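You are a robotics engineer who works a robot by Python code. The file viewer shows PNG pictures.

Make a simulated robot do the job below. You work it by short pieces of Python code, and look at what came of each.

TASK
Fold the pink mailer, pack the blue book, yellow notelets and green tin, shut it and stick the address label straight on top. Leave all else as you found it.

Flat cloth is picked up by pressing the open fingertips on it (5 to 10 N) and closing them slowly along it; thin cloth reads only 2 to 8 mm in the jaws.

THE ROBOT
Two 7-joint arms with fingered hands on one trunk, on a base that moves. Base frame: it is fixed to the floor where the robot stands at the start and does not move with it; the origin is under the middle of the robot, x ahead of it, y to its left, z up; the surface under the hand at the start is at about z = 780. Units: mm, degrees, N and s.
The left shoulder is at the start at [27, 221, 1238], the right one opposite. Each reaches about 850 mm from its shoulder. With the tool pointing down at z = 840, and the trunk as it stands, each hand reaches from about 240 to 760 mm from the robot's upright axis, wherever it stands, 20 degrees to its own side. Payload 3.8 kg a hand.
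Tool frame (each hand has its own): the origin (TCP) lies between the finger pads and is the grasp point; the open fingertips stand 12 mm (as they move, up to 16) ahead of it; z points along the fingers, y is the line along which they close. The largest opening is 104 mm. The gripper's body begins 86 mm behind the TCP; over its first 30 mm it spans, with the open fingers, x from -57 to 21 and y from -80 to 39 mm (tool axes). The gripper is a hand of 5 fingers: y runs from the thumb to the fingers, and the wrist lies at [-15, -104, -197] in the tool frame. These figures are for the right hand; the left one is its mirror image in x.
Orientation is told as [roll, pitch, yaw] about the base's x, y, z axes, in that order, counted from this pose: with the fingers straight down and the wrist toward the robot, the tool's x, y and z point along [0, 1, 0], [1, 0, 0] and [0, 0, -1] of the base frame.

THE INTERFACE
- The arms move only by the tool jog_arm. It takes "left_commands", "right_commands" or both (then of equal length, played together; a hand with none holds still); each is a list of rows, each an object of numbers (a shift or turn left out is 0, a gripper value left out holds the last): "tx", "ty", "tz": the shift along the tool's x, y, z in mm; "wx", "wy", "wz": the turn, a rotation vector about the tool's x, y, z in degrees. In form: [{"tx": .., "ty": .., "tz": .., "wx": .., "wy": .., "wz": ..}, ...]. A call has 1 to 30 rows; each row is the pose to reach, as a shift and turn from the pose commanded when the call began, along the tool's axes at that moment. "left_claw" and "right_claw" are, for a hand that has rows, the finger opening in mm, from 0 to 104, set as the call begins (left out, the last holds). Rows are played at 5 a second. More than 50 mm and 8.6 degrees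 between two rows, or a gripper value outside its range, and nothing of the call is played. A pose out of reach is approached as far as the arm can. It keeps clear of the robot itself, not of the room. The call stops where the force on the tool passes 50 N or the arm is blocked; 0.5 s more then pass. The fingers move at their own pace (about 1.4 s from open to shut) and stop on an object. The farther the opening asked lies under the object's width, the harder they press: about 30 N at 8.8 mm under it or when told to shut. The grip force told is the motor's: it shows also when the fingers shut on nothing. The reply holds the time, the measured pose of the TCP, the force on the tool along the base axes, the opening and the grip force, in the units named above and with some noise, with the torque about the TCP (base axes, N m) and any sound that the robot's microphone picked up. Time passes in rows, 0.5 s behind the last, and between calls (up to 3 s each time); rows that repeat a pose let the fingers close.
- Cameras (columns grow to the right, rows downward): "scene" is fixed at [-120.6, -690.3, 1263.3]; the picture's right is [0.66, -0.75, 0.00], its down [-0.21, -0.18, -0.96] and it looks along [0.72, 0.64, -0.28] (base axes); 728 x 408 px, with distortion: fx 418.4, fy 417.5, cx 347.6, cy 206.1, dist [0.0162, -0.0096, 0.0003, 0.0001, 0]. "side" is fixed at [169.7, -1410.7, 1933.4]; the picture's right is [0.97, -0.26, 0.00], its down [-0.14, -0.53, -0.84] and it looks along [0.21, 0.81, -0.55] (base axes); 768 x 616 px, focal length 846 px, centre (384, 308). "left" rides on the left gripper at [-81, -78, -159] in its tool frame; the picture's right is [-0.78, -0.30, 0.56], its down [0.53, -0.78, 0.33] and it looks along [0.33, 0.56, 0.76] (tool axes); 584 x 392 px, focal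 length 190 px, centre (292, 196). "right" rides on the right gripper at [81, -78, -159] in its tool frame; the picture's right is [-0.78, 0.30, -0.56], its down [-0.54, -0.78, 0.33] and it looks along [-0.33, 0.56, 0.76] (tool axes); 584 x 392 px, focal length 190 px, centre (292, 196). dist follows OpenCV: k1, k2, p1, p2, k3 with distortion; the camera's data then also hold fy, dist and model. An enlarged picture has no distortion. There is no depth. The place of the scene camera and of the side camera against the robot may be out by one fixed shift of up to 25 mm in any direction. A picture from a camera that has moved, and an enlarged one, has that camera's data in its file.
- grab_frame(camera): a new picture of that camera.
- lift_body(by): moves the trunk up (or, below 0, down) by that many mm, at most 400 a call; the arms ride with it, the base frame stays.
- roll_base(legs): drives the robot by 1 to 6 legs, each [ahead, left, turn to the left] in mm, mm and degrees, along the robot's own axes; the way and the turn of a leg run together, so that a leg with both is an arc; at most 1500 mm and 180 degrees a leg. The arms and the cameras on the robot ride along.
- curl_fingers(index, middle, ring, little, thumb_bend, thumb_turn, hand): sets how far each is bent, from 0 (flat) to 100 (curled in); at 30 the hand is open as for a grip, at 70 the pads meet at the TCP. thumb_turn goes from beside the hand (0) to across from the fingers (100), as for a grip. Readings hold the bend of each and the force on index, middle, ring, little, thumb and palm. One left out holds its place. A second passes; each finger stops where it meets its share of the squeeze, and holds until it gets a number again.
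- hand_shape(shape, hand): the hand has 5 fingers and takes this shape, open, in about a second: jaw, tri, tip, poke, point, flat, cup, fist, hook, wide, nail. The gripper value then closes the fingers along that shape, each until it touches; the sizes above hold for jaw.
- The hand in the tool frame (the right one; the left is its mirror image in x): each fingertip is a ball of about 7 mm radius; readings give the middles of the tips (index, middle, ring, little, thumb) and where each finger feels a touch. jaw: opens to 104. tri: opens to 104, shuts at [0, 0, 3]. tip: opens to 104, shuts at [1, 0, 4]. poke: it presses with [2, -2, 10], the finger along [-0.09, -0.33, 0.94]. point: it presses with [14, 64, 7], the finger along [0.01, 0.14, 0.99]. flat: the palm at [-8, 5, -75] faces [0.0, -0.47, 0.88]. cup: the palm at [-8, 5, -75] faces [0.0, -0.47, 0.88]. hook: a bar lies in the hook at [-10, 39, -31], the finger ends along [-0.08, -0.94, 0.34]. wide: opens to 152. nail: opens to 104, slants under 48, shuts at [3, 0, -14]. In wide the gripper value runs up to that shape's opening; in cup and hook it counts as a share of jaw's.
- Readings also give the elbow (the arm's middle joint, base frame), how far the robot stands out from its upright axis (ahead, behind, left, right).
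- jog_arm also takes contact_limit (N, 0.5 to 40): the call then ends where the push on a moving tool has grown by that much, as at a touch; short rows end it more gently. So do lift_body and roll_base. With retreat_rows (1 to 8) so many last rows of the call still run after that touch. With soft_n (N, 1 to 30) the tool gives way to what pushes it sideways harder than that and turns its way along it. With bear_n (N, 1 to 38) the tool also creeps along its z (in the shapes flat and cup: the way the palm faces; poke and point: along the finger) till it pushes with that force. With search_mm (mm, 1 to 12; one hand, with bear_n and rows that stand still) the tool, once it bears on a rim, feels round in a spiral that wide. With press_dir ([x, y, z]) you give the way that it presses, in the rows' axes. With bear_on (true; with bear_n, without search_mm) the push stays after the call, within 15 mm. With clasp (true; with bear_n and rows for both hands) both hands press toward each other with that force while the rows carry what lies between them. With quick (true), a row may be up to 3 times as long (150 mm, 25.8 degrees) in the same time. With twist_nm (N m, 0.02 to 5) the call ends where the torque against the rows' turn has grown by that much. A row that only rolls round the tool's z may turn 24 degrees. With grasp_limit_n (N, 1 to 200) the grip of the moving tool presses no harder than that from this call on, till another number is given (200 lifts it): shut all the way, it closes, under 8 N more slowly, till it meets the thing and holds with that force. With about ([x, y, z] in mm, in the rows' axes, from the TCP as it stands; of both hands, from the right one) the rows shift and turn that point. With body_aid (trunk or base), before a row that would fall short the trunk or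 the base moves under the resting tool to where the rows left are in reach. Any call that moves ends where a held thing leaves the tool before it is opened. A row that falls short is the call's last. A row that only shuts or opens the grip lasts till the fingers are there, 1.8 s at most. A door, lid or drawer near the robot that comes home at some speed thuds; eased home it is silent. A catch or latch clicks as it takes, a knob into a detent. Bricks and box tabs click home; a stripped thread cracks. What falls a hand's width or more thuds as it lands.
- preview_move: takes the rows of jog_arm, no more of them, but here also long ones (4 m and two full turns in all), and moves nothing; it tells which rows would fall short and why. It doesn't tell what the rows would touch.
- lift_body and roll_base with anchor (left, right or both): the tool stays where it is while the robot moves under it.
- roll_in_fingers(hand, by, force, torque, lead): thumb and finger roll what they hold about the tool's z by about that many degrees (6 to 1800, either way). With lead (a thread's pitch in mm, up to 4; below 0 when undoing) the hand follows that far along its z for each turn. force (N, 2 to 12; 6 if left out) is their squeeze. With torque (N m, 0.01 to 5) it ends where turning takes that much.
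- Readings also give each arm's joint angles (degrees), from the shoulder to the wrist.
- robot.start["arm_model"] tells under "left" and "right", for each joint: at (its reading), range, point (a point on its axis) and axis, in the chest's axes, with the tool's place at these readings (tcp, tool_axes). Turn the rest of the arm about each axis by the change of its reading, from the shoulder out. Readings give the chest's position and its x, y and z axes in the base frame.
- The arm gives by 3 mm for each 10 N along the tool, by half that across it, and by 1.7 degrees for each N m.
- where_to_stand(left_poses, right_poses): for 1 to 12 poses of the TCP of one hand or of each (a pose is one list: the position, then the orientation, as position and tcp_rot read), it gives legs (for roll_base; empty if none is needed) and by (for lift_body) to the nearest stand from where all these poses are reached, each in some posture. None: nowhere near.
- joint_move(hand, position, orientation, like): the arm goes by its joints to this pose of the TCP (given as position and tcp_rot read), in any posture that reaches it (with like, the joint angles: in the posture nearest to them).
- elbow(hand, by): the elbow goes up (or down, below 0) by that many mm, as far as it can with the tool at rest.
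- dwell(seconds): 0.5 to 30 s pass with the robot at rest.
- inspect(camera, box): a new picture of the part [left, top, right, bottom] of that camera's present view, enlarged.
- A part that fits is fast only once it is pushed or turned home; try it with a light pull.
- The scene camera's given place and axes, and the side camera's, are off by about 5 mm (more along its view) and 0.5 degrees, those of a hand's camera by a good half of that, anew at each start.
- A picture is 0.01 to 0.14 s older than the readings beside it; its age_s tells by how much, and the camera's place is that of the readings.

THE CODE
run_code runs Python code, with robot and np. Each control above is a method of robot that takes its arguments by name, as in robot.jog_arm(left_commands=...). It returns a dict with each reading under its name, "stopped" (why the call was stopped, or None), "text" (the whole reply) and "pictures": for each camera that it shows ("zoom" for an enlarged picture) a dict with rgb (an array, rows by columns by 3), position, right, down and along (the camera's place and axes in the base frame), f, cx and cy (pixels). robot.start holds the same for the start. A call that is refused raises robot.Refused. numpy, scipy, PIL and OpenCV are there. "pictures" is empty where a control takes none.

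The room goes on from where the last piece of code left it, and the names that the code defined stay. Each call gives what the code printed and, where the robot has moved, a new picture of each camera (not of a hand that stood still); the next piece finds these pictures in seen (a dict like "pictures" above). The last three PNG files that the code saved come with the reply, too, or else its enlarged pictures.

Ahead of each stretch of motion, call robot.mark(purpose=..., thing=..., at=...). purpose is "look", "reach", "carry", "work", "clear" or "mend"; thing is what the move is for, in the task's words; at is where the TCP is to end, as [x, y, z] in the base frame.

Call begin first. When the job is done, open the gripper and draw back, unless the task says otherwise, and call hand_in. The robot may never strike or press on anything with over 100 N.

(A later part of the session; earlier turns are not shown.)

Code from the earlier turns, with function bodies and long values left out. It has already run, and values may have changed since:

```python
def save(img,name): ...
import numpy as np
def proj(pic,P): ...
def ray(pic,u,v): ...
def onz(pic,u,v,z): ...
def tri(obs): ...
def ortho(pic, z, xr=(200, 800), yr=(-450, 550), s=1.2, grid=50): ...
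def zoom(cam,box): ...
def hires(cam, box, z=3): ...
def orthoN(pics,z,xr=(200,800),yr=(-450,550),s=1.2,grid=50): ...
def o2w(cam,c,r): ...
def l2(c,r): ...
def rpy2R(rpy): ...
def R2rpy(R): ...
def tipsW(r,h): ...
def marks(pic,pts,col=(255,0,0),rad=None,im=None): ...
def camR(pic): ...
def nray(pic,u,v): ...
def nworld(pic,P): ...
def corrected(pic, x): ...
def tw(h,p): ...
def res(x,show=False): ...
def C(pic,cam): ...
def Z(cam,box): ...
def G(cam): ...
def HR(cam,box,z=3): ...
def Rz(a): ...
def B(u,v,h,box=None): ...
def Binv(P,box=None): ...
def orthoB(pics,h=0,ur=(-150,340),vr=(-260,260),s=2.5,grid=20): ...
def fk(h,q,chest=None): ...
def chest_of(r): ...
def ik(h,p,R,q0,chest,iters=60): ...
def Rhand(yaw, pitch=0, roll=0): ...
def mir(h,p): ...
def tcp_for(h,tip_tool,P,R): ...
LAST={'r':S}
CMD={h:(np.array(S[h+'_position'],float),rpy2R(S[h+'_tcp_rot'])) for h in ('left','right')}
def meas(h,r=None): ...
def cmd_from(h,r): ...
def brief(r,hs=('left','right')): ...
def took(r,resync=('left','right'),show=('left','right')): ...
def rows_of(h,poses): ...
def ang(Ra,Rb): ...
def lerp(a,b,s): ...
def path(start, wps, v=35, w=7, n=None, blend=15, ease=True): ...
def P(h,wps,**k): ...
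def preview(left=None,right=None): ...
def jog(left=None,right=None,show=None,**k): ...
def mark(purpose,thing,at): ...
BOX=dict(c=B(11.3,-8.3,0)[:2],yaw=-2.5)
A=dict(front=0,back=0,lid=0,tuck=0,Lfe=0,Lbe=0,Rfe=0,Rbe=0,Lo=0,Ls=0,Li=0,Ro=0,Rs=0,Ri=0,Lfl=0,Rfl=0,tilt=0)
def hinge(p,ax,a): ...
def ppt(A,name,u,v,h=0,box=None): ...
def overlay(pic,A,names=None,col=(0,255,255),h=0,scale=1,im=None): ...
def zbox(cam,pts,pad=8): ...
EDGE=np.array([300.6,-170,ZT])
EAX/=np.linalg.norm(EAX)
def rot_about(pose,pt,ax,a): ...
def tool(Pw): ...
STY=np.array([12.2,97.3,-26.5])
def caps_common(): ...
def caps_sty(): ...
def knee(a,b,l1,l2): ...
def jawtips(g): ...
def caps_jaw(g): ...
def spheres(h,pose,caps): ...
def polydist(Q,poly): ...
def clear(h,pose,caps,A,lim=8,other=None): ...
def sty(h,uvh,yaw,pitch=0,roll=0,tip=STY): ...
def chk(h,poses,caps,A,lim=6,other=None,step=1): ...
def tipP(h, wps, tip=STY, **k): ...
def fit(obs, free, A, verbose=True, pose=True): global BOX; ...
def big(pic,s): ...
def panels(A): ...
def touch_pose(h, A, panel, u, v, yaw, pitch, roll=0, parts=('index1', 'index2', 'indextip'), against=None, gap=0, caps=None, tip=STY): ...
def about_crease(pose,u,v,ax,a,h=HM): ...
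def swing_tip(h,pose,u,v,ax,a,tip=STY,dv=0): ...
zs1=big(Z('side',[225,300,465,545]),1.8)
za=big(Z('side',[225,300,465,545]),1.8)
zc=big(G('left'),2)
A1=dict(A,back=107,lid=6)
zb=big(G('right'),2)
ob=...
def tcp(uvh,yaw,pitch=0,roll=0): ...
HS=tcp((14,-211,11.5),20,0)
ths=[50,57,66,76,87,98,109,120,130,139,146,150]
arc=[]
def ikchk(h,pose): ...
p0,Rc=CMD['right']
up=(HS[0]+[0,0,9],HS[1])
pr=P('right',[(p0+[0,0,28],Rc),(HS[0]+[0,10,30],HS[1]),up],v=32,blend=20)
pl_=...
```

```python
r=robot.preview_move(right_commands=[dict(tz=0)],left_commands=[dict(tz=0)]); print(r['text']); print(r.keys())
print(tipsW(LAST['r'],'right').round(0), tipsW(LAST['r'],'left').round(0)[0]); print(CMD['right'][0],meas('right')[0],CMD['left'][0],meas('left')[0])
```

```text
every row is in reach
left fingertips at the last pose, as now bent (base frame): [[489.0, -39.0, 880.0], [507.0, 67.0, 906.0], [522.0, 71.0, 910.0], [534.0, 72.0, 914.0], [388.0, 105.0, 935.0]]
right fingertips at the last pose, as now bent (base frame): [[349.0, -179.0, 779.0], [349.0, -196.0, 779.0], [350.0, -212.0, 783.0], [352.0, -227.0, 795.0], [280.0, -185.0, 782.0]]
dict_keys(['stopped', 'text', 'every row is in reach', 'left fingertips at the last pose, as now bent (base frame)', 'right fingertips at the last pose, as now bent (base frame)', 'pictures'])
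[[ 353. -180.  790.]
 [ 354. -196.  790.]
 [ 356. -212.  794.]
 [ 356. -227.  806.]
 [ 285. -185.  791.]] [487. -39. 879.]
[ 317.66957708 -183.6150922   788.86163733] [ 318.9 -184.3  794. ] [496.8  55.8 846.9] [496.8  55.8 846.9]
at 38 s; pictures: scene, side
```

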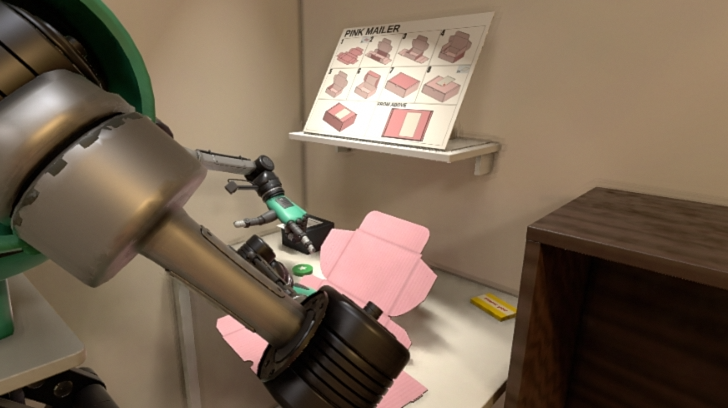

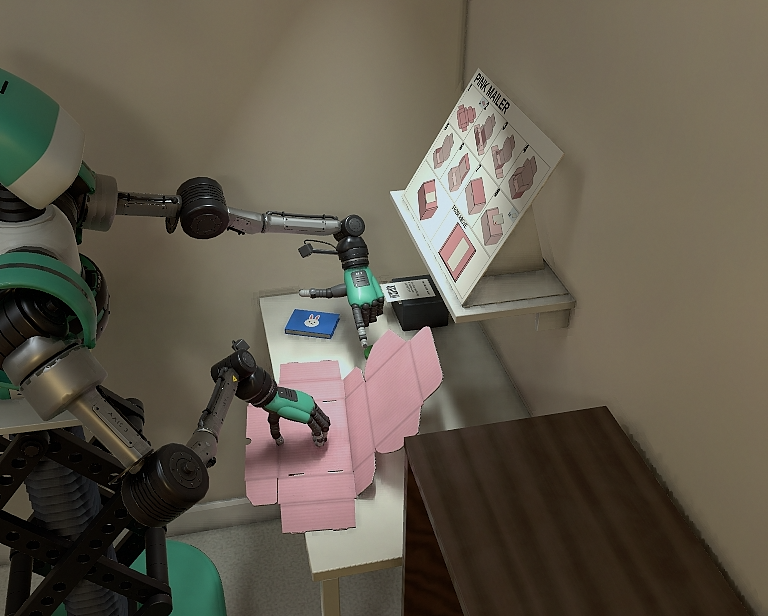

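```python
def sync(hs=('left','right')):
    def q(row):
        r=robot.preview_move(**{h+'_commands':[row] for h in hs})
        return {h:np.array(r[h+' fingertips at the last pose, as now bent (base frame)'],float) for h in hs}
    a=q(dict(tx=0)); bx=q(dict(tx=900)); by=q(dict(ty=900))
    for h in hs:
        ex=(bx[h]-a[h]).mean(0); ey=(by[h]-a[h]).mean(0); M=np.stack([ex,ey,np.cross(ex,ey)/900],1)
        U,_,Vt=np.linalg.svd(M); R=U@Vt
        CMD[h]=((a[h]-np.array(LAST['r'][h+'_fingertips'])@R.T).mean(0),R)
sync(); print({h:(CMD[h][0].round(1),R2rpy(CMD[h][1]).round(2)) for h in CMD})
p0,Rc=CMD['right']
pr=P('right',[(meas('right')[0]+[0,0,26],Rc),(HS[0]+[0,10,30],HS[1]),up],v=32,blend=20)
pl_=tipP('left',[sty('left',(125,172,88),-66,-2),sty('left',(166,166,58),-58,0),sty('left',(170,128,48),-58,0)],n=len(pr),blend=18)
mark('reach','pink mailer side panel',HS[0])
r=jog(left=pl_,right=pr)
sync(('right',))
r=jog(right=P('right',[(HS[0]+[0,0,-3],HS[1])],n=3,ease=False)+[(HS[0]+[0,0,-3],HS[1])]*3,bear_n=20,bear_on=True)
za=big(Z('side',[225,300,465,545]),1.8); save(overlay(za,A),'a.png')
```

```text
{'left': (array([497.4,  55.8, 848.1]), array([ 3.000e-02, -3.920e+00, -8.764e+01])), 'right': (array([ 314.1, -184.2,  784.1]), array([-0.  ,  1.16, -1.14]))}
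t 40.9 stopped: None
  left p [511.8, 17.5, 804.6] uvh [128.6 216.4  21. ] rot [0.0, -0.2, -66.6] F [0.0, -0.3, 0.6] gap 168.4 grip 0.0 ff [0.0, 0.1, 0.1, 0.0, 0.0, 0.0] q [52, 9, -16, 36, 54, -70, -73]
  right p [336.3, -390.0, 803.8] uvh [  14.7 -212.4   20.2] rot [-0.1, -0.1, 11.6] F [-0.6, 0.0, 0.4] gap 58.0 grip 0.1 ff [0.0, 0.0, 0.1, 0.1, 0.1, 0.0] q [38, 70, -70, 113, 27, -41, 55]
  | left joints allow a turn about the tool's z of: [0.0, -140.0]
  | right joints allow a turn about the tool's z of: [140.0, -20.0]
t 42.5 stopped: None
  right p [335.6, -388.0, 793.9] uvh [  13.8 -210.5   10.3] rot [-0.2, -0.3, 11.4] F [-2.9, 0.3, 16.9] gap 59.8 grip 0.1 ff [1.0, 7.4, 0.1, 0.0, 9.3, 0.1] q [38, 68, -70, 111, 26, -40, 55]
  | right joints allow a turn about the tool's z of: [140.0, -20.0]
at 43 s; pictures: scene, right, left, side, a.png
```

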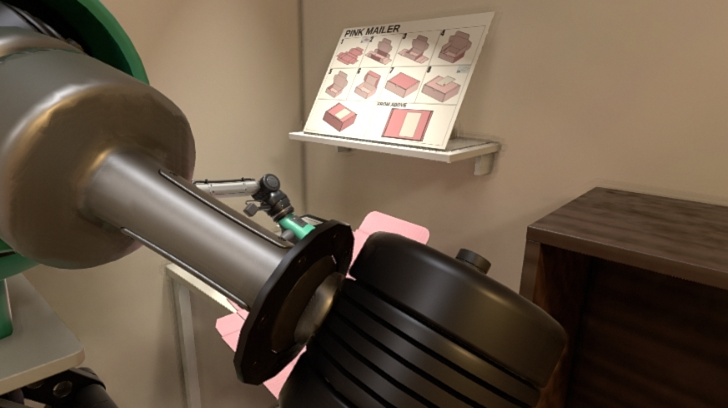

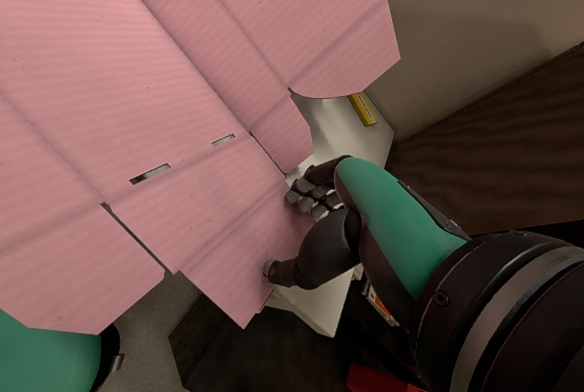

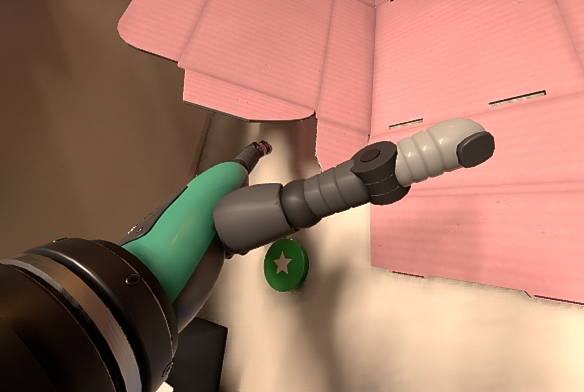

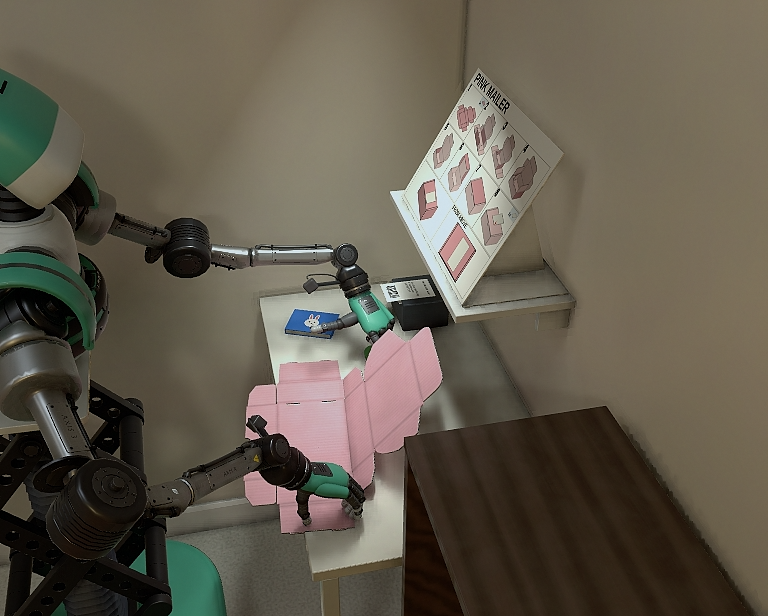

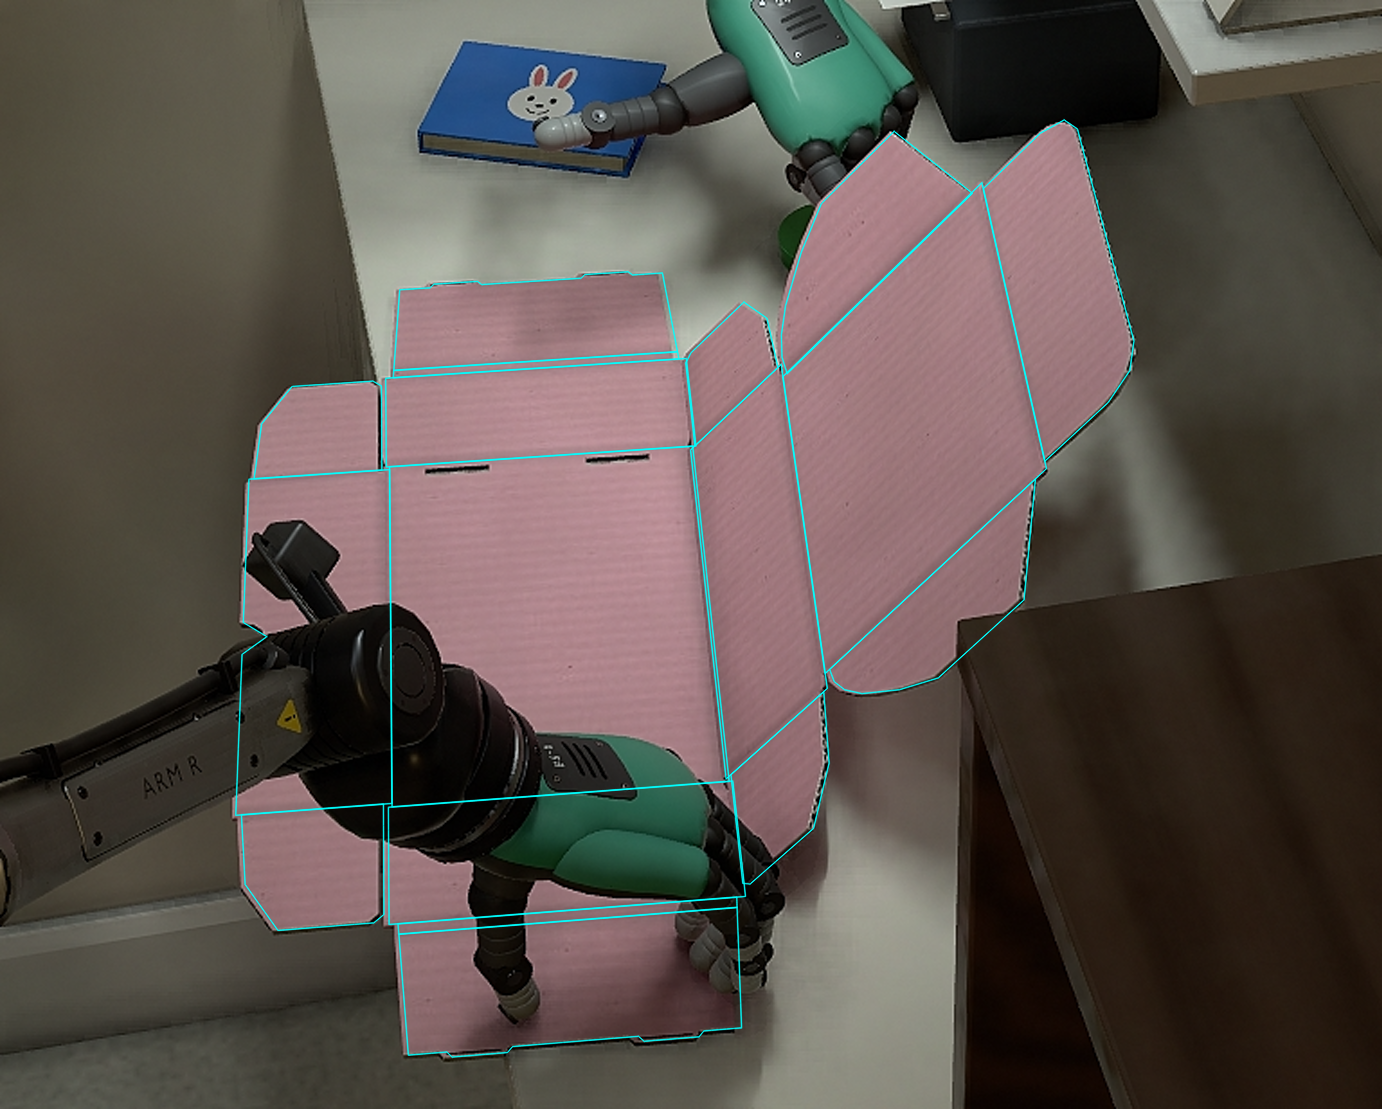

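```python
def backarc(ths):
    arc=[]
    for th in ths:
        s=min(1,(th-48)/45); s2=min(1.3,max(0,(th-105)/45)); Ai=dict(A,back=th,lid=5*s,Lfl=40-15*s)
        arc.append(touch_pose('left',Ai,'lid',170+5*s,84-6*s2,-60-17*s+10*s2,0-3*s+9*s2,against=['lid','Lfl'],gap=1.5-1.5*s))
    return arc
sync(('left',))
arc=[sty('left',(168,118,48),-58,0),sty('left',(164,100,49),-59,0)]+backarc([49,56,66,77,88,99,109,117,120])
mark('work','pink mailer back wall',arc[-1][0])
r=jog(left=arc,show=('left','right'))
A.update(back=120,lid=5)
za=big(Z('side',[205,300,445,545]),1.8); save(overlay(za,A),'a.png')
zc=big(G('left'),2); save(overlay(zc,A),'c.png')
```

```text
t 45.9 stopped: None
  left p [384.7, -2.5, 852.6] uvh [  5.9 178.   69. ] rot [0.0, -0.2, -82.0] F [2.2, 0.9, 0.0] gap 167.9 grip 0.2 ff [1.2, 0.0, 0.1, 0.0, 0.0, 0.1] q [28, 20, -18, 85, 60, -87, -64]
  right p [337.0, -388.3, 793.8] uvh [  15.2 -210.6   10.2] rot [-0.2, -0.3, 12.0] F [-1.9, -0.3, 21.0] gap 57.9 grip 0.0 ff [0.6, 8.3, 0.0, 0.1, 12.2, 0.0] q [38, 68, -70, 111, 26, -40, 54]
  | left joints allow a turn about the tool's z of: [120.0, -130.0]
at 46 s; pictures: scene, left, side, a.png, c.png
```

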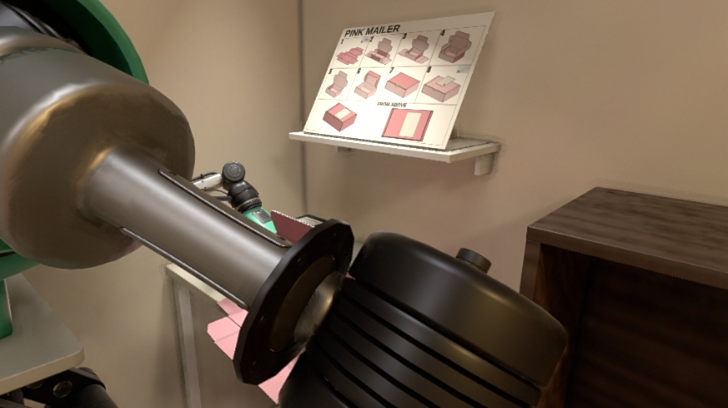

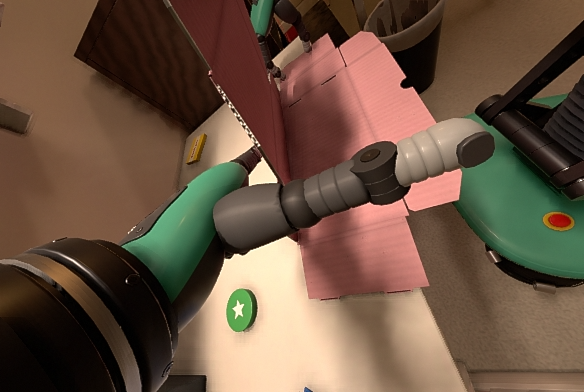

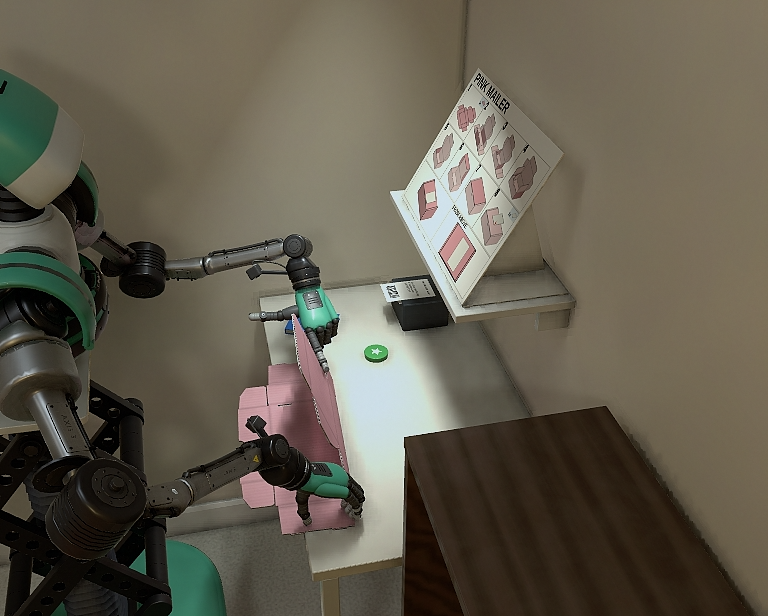

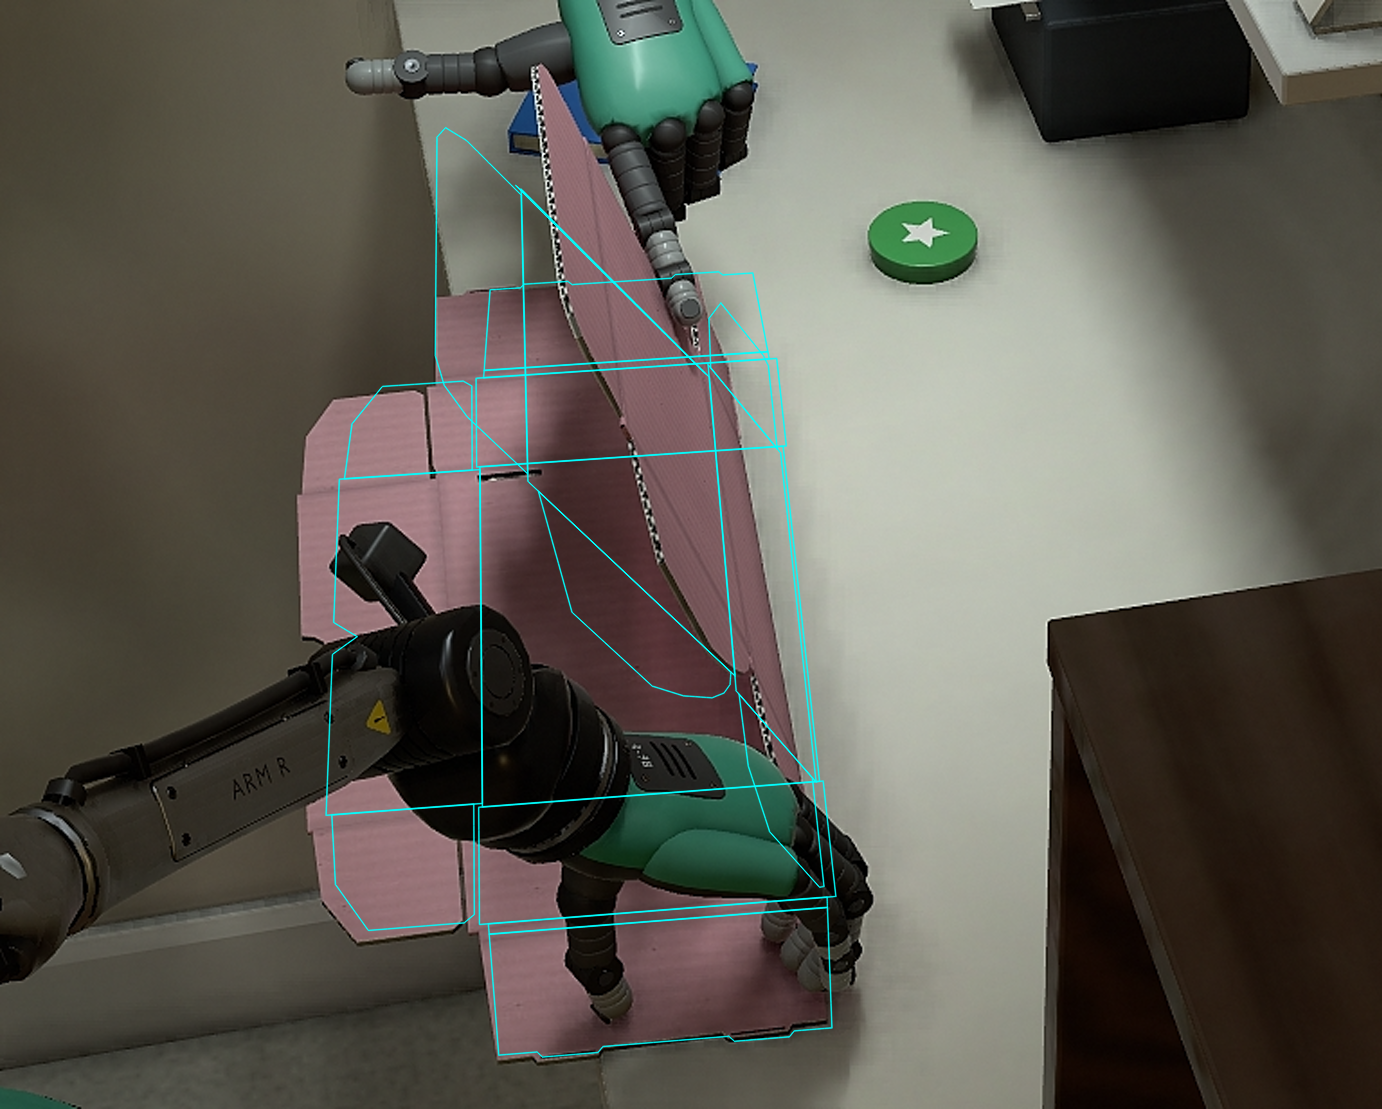

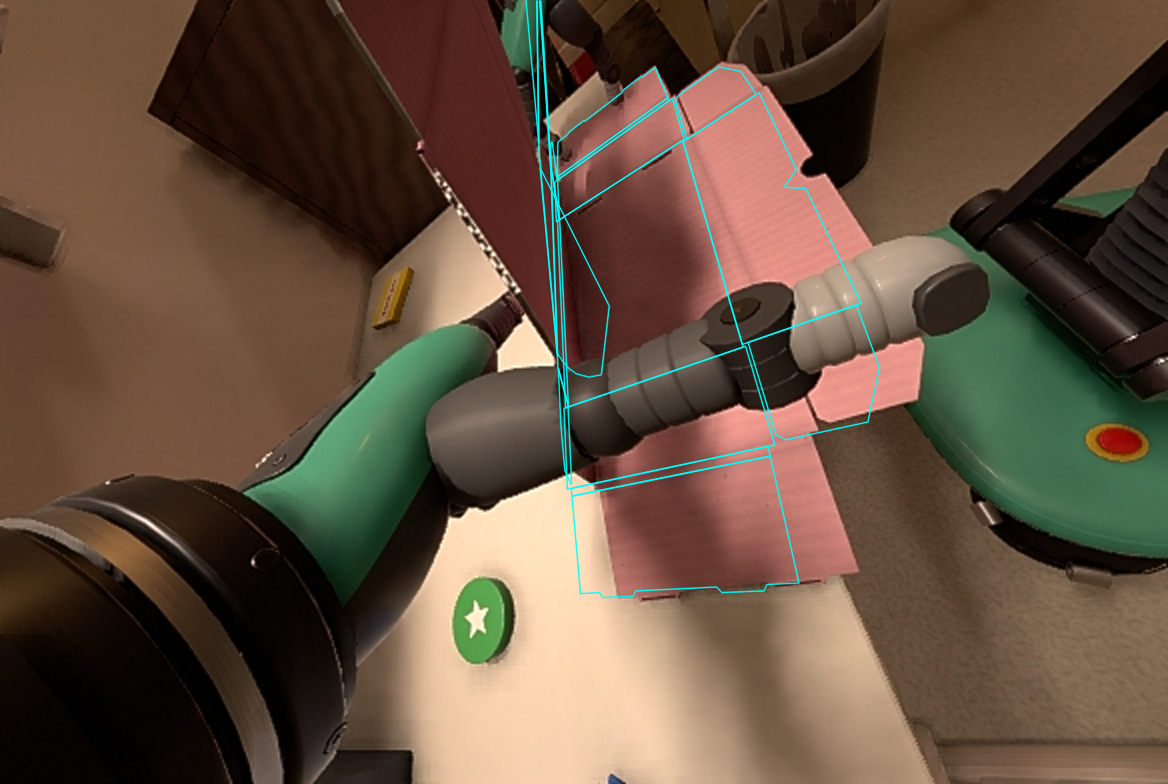

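```python
A.update(back=107)
ob=[(za,437,297,'Li',-63.5,238.8,0),(za,497,1060,'Ri',-63.5,-238.8,0),(za,831,1024,'Ri',63.5,-238.8,0),(za,308,830,'front',-132.3,-105.3,0),(za,297,495,'front',-132.3,105.3,0),
(za,623,422,'lid',266,-96.5,-1.5),(za,661,564,'Rfl',241,-150.5,-1.5),(za,712,651,'Rfl',191,-150.5,-1.5),(za,753,673,'back',131.7,-105.3,-1.5),
(zc,420,147,'lid',266,96.5,-1.5),(zc,514,286,'Lfl',241,150.5,-1.5),(zc,859,572,'Li',-63.5,238.8,0),(zc,617,595,'Li',63.5,238.8,0)]
fit(ob,['back','lid','Lfl'],A)
print('edge u',[Binv(EDGE+EAX*s)[:2].round(1) for s in (-220,0,220)])
sync(('left',)); T=panels(A)['lid'][0]; tipnow=Binv(CMD['left'][0]+CMD['left'][1]@mir('left',STY)); print('tip in lid frame',((tipnow-T[:3,3])@T[:3,:3]).round(1))
for th in (120,140,160,170): print(th,{k:v for k,v in clear('right',meas('right'),caps_jaw(58),dict(A,back=th,lid=5),lim=15).items() if k[1] not in('Ri','Rs','Ro','table')})
```

```text
c [ 339.7 -176.2] yaw -5.44 {'back': np.float64(106.7), 'lid': np.float64(2.2), 'Lfl': np.float64(22.6)} err [0.5 0.7 1.4 0.7 1.2 2.6 1.8 0.3 0.4 1.9 1.2 1.  1.2]
edge u [array([ -25., -217.]), array([-39.5,   2.5]), array([-54., 222.])]
tip in lid frame [166.9  82.3  -2.6]
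120 {}
140 {}
160 {}
170 {}
at 46 s; pictures: scene, side
```

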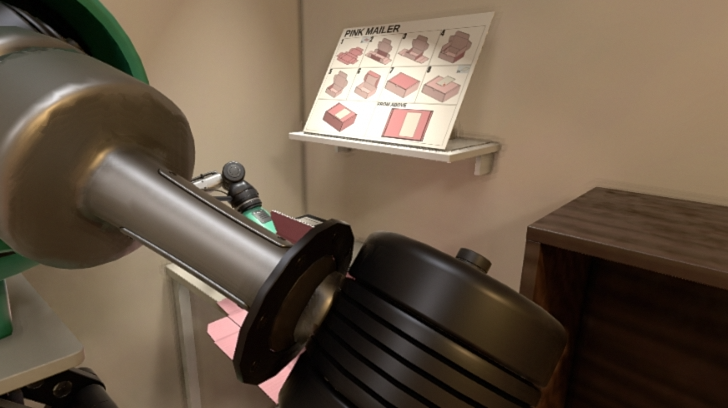

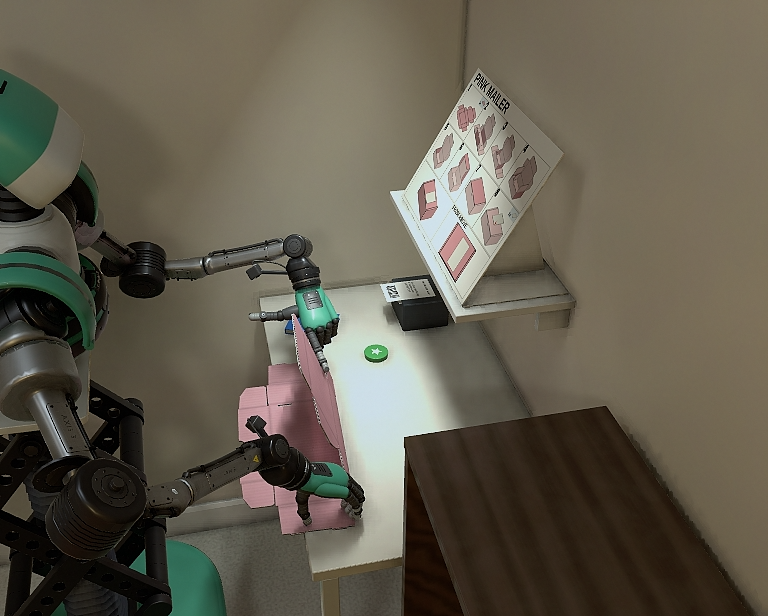

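```python
def lidpose(th,off,yaw,pit,ub=167,v=82,lid=3):
    return sty('left',Binv(ppt(dict(A,back=th,lid=lid),'lid',ub,v,off)),yaw,pit)
yw0=R2rpy(CMD['left'][1])[2]-BOX['yaw']
arc=[]
for th in (112,120,129,138,146,152,155,155):
    s=(th-107)/48; arc.append(lidpose(th,-2.6-4*s,yw0+10*s,8*s,ub=166,v=82))
chk('left',arc,caps_sty(),[dict(A,back=t-2,lid=3) for t in (112,120,129,138,146,152,155,155)],lim=4)
mark('work','pink mailer back wall',arc[-1][0])
r=jog(left=arc,show=('left','right')); print(r.get('left_mean force'),Binv(tipsW(r,'left'))[0].round(1))
A.update(back=152,lid=3)
za=big(Z('side',[185,300,425,545]),1.8); save(overlay(za,A),'a.png')
zc=big(G('left'),2); save(overlay(zc,A),'c.png')
```

```text
0 {'index2|lid': -7.5, 'index2|Lfl': -7.5, 'indextip|lid': -6.6, 'index1|Lfl': -0.6}
1 {'index2|lid': -7.5, 'indextip|lid': -7.0, 'index2|Lfl': -6.2, 'index1|Lfl': 2.8}
2 {'indextip|lid': -7.0, 'index2|lid': -6.1, 'index2|Lfl': -3.5}
3 {'indextip|lid': -7.0, 'index2|lid': -4.2, 'index2|Lfl': -1.3}
4 {'indextip|lid': -7.0, 'index2|lid': -2.6, 'index2|Lfl': 0.6}
5 {'indextip|lid': -7.0, 'index2|lid': -1.3, 'index2|Lfl': 2.0}
6 {'indextip|lid': -6.8, 'index2|lid': -0.7, 'index2|Lfl': 2.5}
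7 {'indextip|lid': -6.8, 'index2|lid': -0.7, 'index2|Lfl': 2.5}
t 48.4 stopped: None
  left p [309.1, 5.9, 817.6] uvh [-47.7 178.4  34. ] rot [-0.1, 6.8, -71.3] F [2.4, 1.8, 5.9] gap 166.8 grip 2.7 ff [6.0, 0.0, 0.1, 0.1, 0.0, 0.0] q [12, 25, -18, 104, 50, -83, -47]
  right p [336.7, -386.8, 794.3] uvh [  17.  -209.9   10.7] rot [-0.1, -0.1, 11.9] F [0.1, 1.5, 19.5] gap 57.9 grip 0.0 ff [0.1, 7.6, 0.1, 0.0, 11.5, 0.1] q [38, 68, -70, 111, 27, -40, 54]
  | left joints allow a turn about the tool's z of: [160.0, -90.0]
None [-21.1  74.7  53.8]
at 50 s; pictures: scene, left, side, a.png, c.png
```

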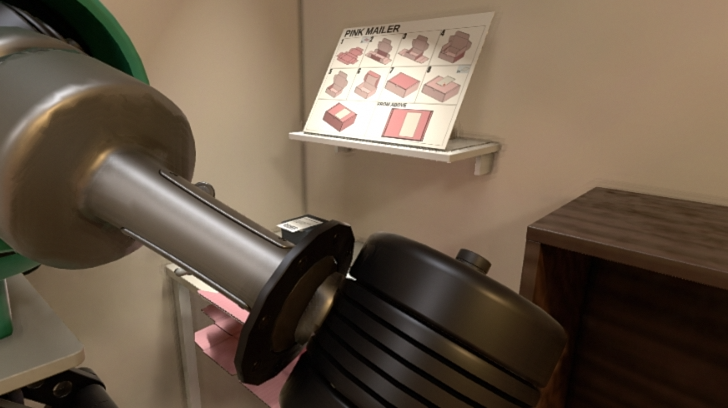

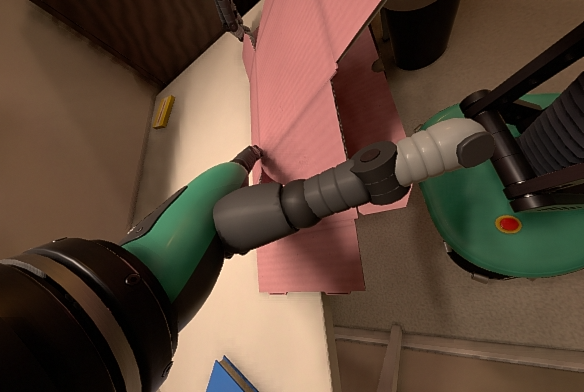

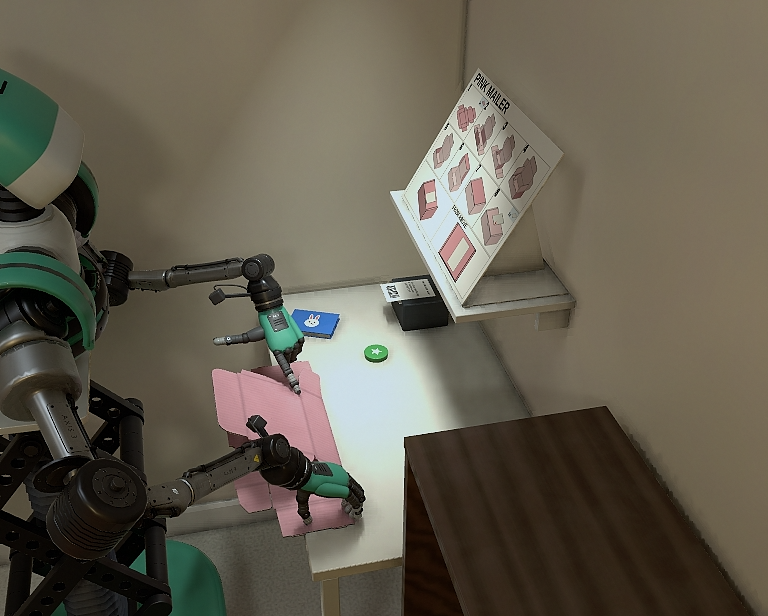

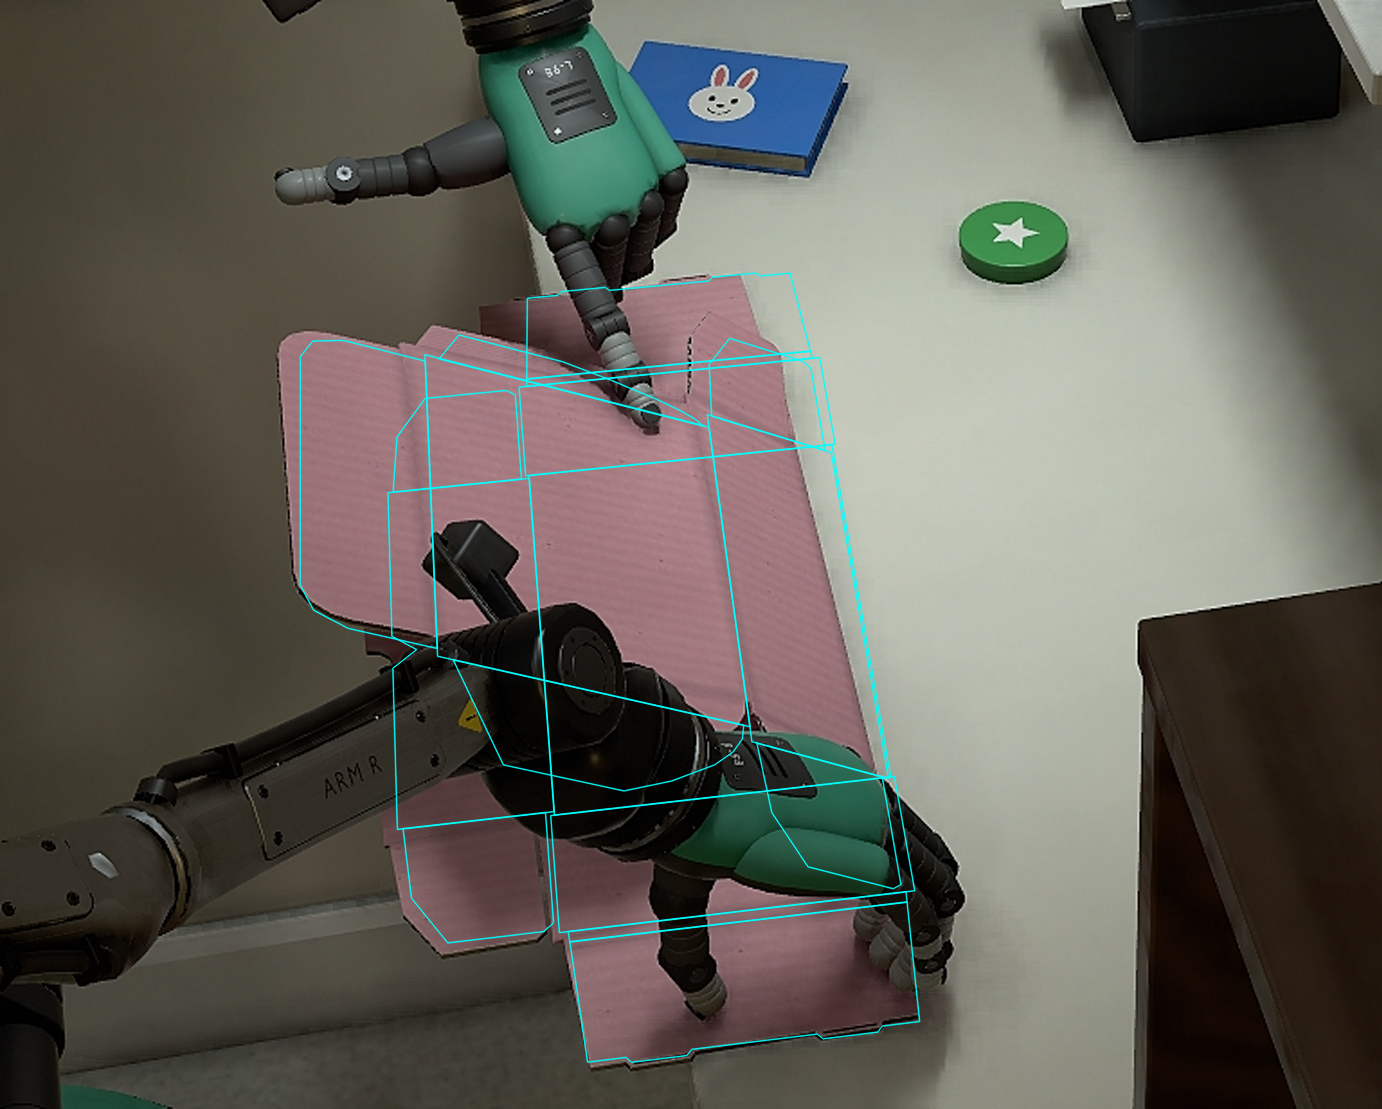

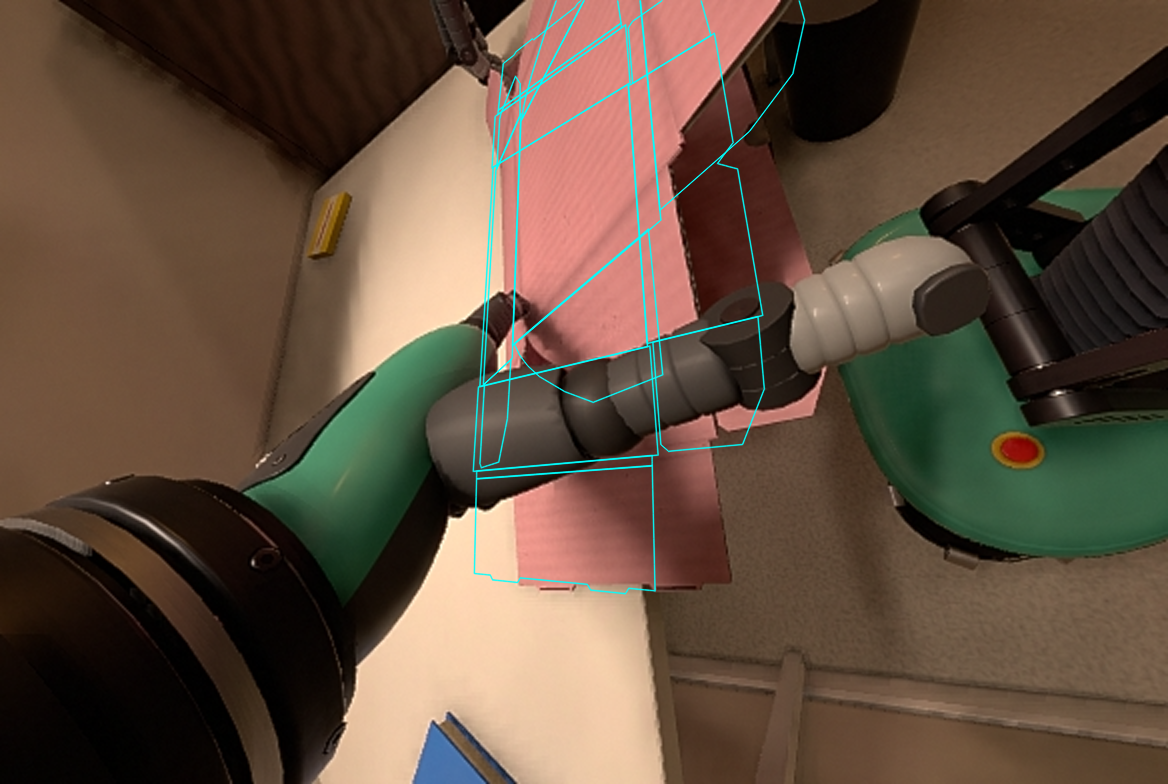

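```python
A.update(back=138,lid=15)
ob=[(za,479,307,'Li',-63.5,238.8,0),(za,741,276,'Li',63.5,238.8,0),(za,591,1066,'Ri',-63.5,-238.8,0),(za,919,1018,'Ri',63.5,-238.8,0),(za,384,846,'front',-132.3,-105.3,0),
(za,400,345,'lid',266,96.5,-3),(za,433,326,'Lfl',241,150.5,-3),(za,710,312,'Lbe',114,169.5,-3),(za,688,399,'back',131.7,105.3,-3),(za,750,703,'back',131.7,-105.3,-3),
(zc,731,583,'Li',-63.5,238.8,0),(zc,520,583,'Li',63.5,238.8,0),(zc,683,146,'lid',266,96.5,-3)]
fit(ob,['back','lid','Lfl'],A)
print('edge u',[Binv(EDGE+EAX*s)[:2].round(1) for s in (-220,0,220)])
save(overlay(za,A),'a.png')
r=LAST['r']; print(r['left_touch'],r['left_fingertips'][0])
```

```text
c [ 326.3 -175.9] yaw -2.06 {'back': np.float64(136.7), 'lid': np.float64(20.0), 'Lfl': np.float64(24.7)} err [ 4.3  4.   1.6  1.3  1.5  0.6  1.8  7.1  4.9  5.1 10.   9.6  6.8]
edge u [array([ -24.4, -215. ]), array([-25.9,   4.9]), array([-27.5, 224.9])]
[[-20.1, 101.8, -29.5], None, None, None, None] [-18.2, 102.4, -32.1]
at 50 s; pictures: a.png
```

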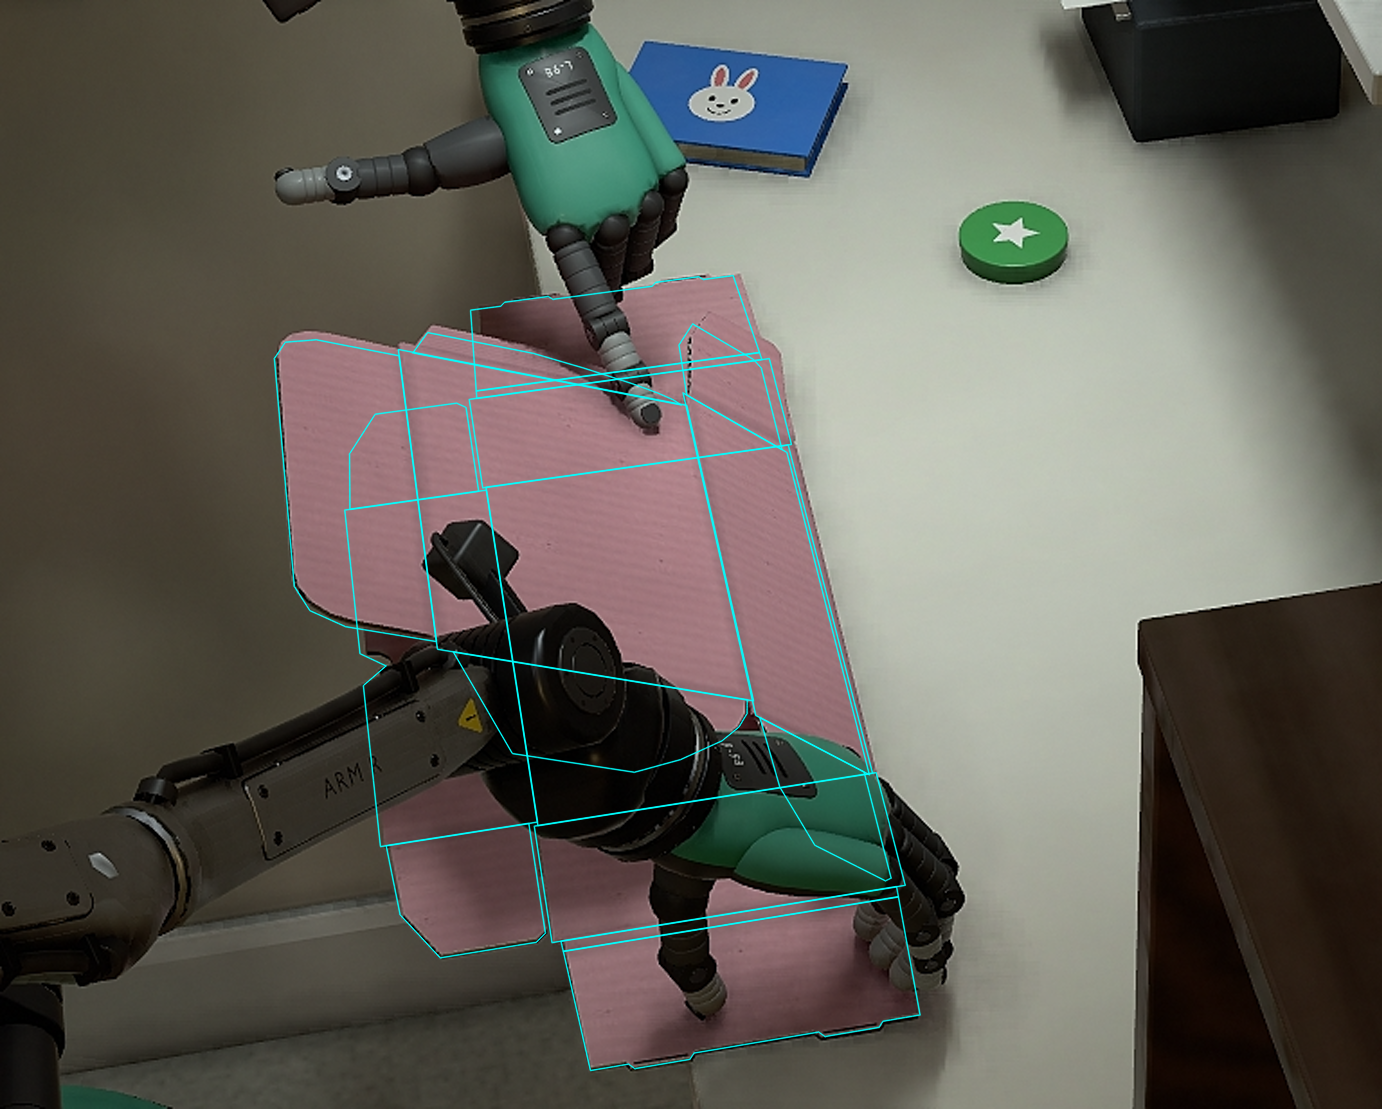

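```python
A2=dict(A); B0=dict(BOX)
fit(ob,['back','lid','Lfl','Lo','tilt','Lbe'],A2); save(overlay(za,A2),'a.png'); B1=dict(BOX); BOX=B0
save(big(Z('side',[270,350,350,430]),1.3)['rgb'],'b.png')
save(big(Z('right',[0,0,400,300]),2)['rgb'],'c.png')
```

```text
c [ 326.1 -176. ] yaw -1.94 {'back': np.float64(139.1), 'lid': np.float64(17.5), 'Lfl': np.float64(24.2), 'Lo': np.float64(-0.3), 'tilt': np.float64(-1.2), 'Lbe': np.float64(-9.3)} err [4.9 4.8 1.1 0.7 2.  0.5 2.3 1.  2.9 6.3 9.4 7.6 6.7]
at 50 s; pictures: a.png, b.png, c.png
```

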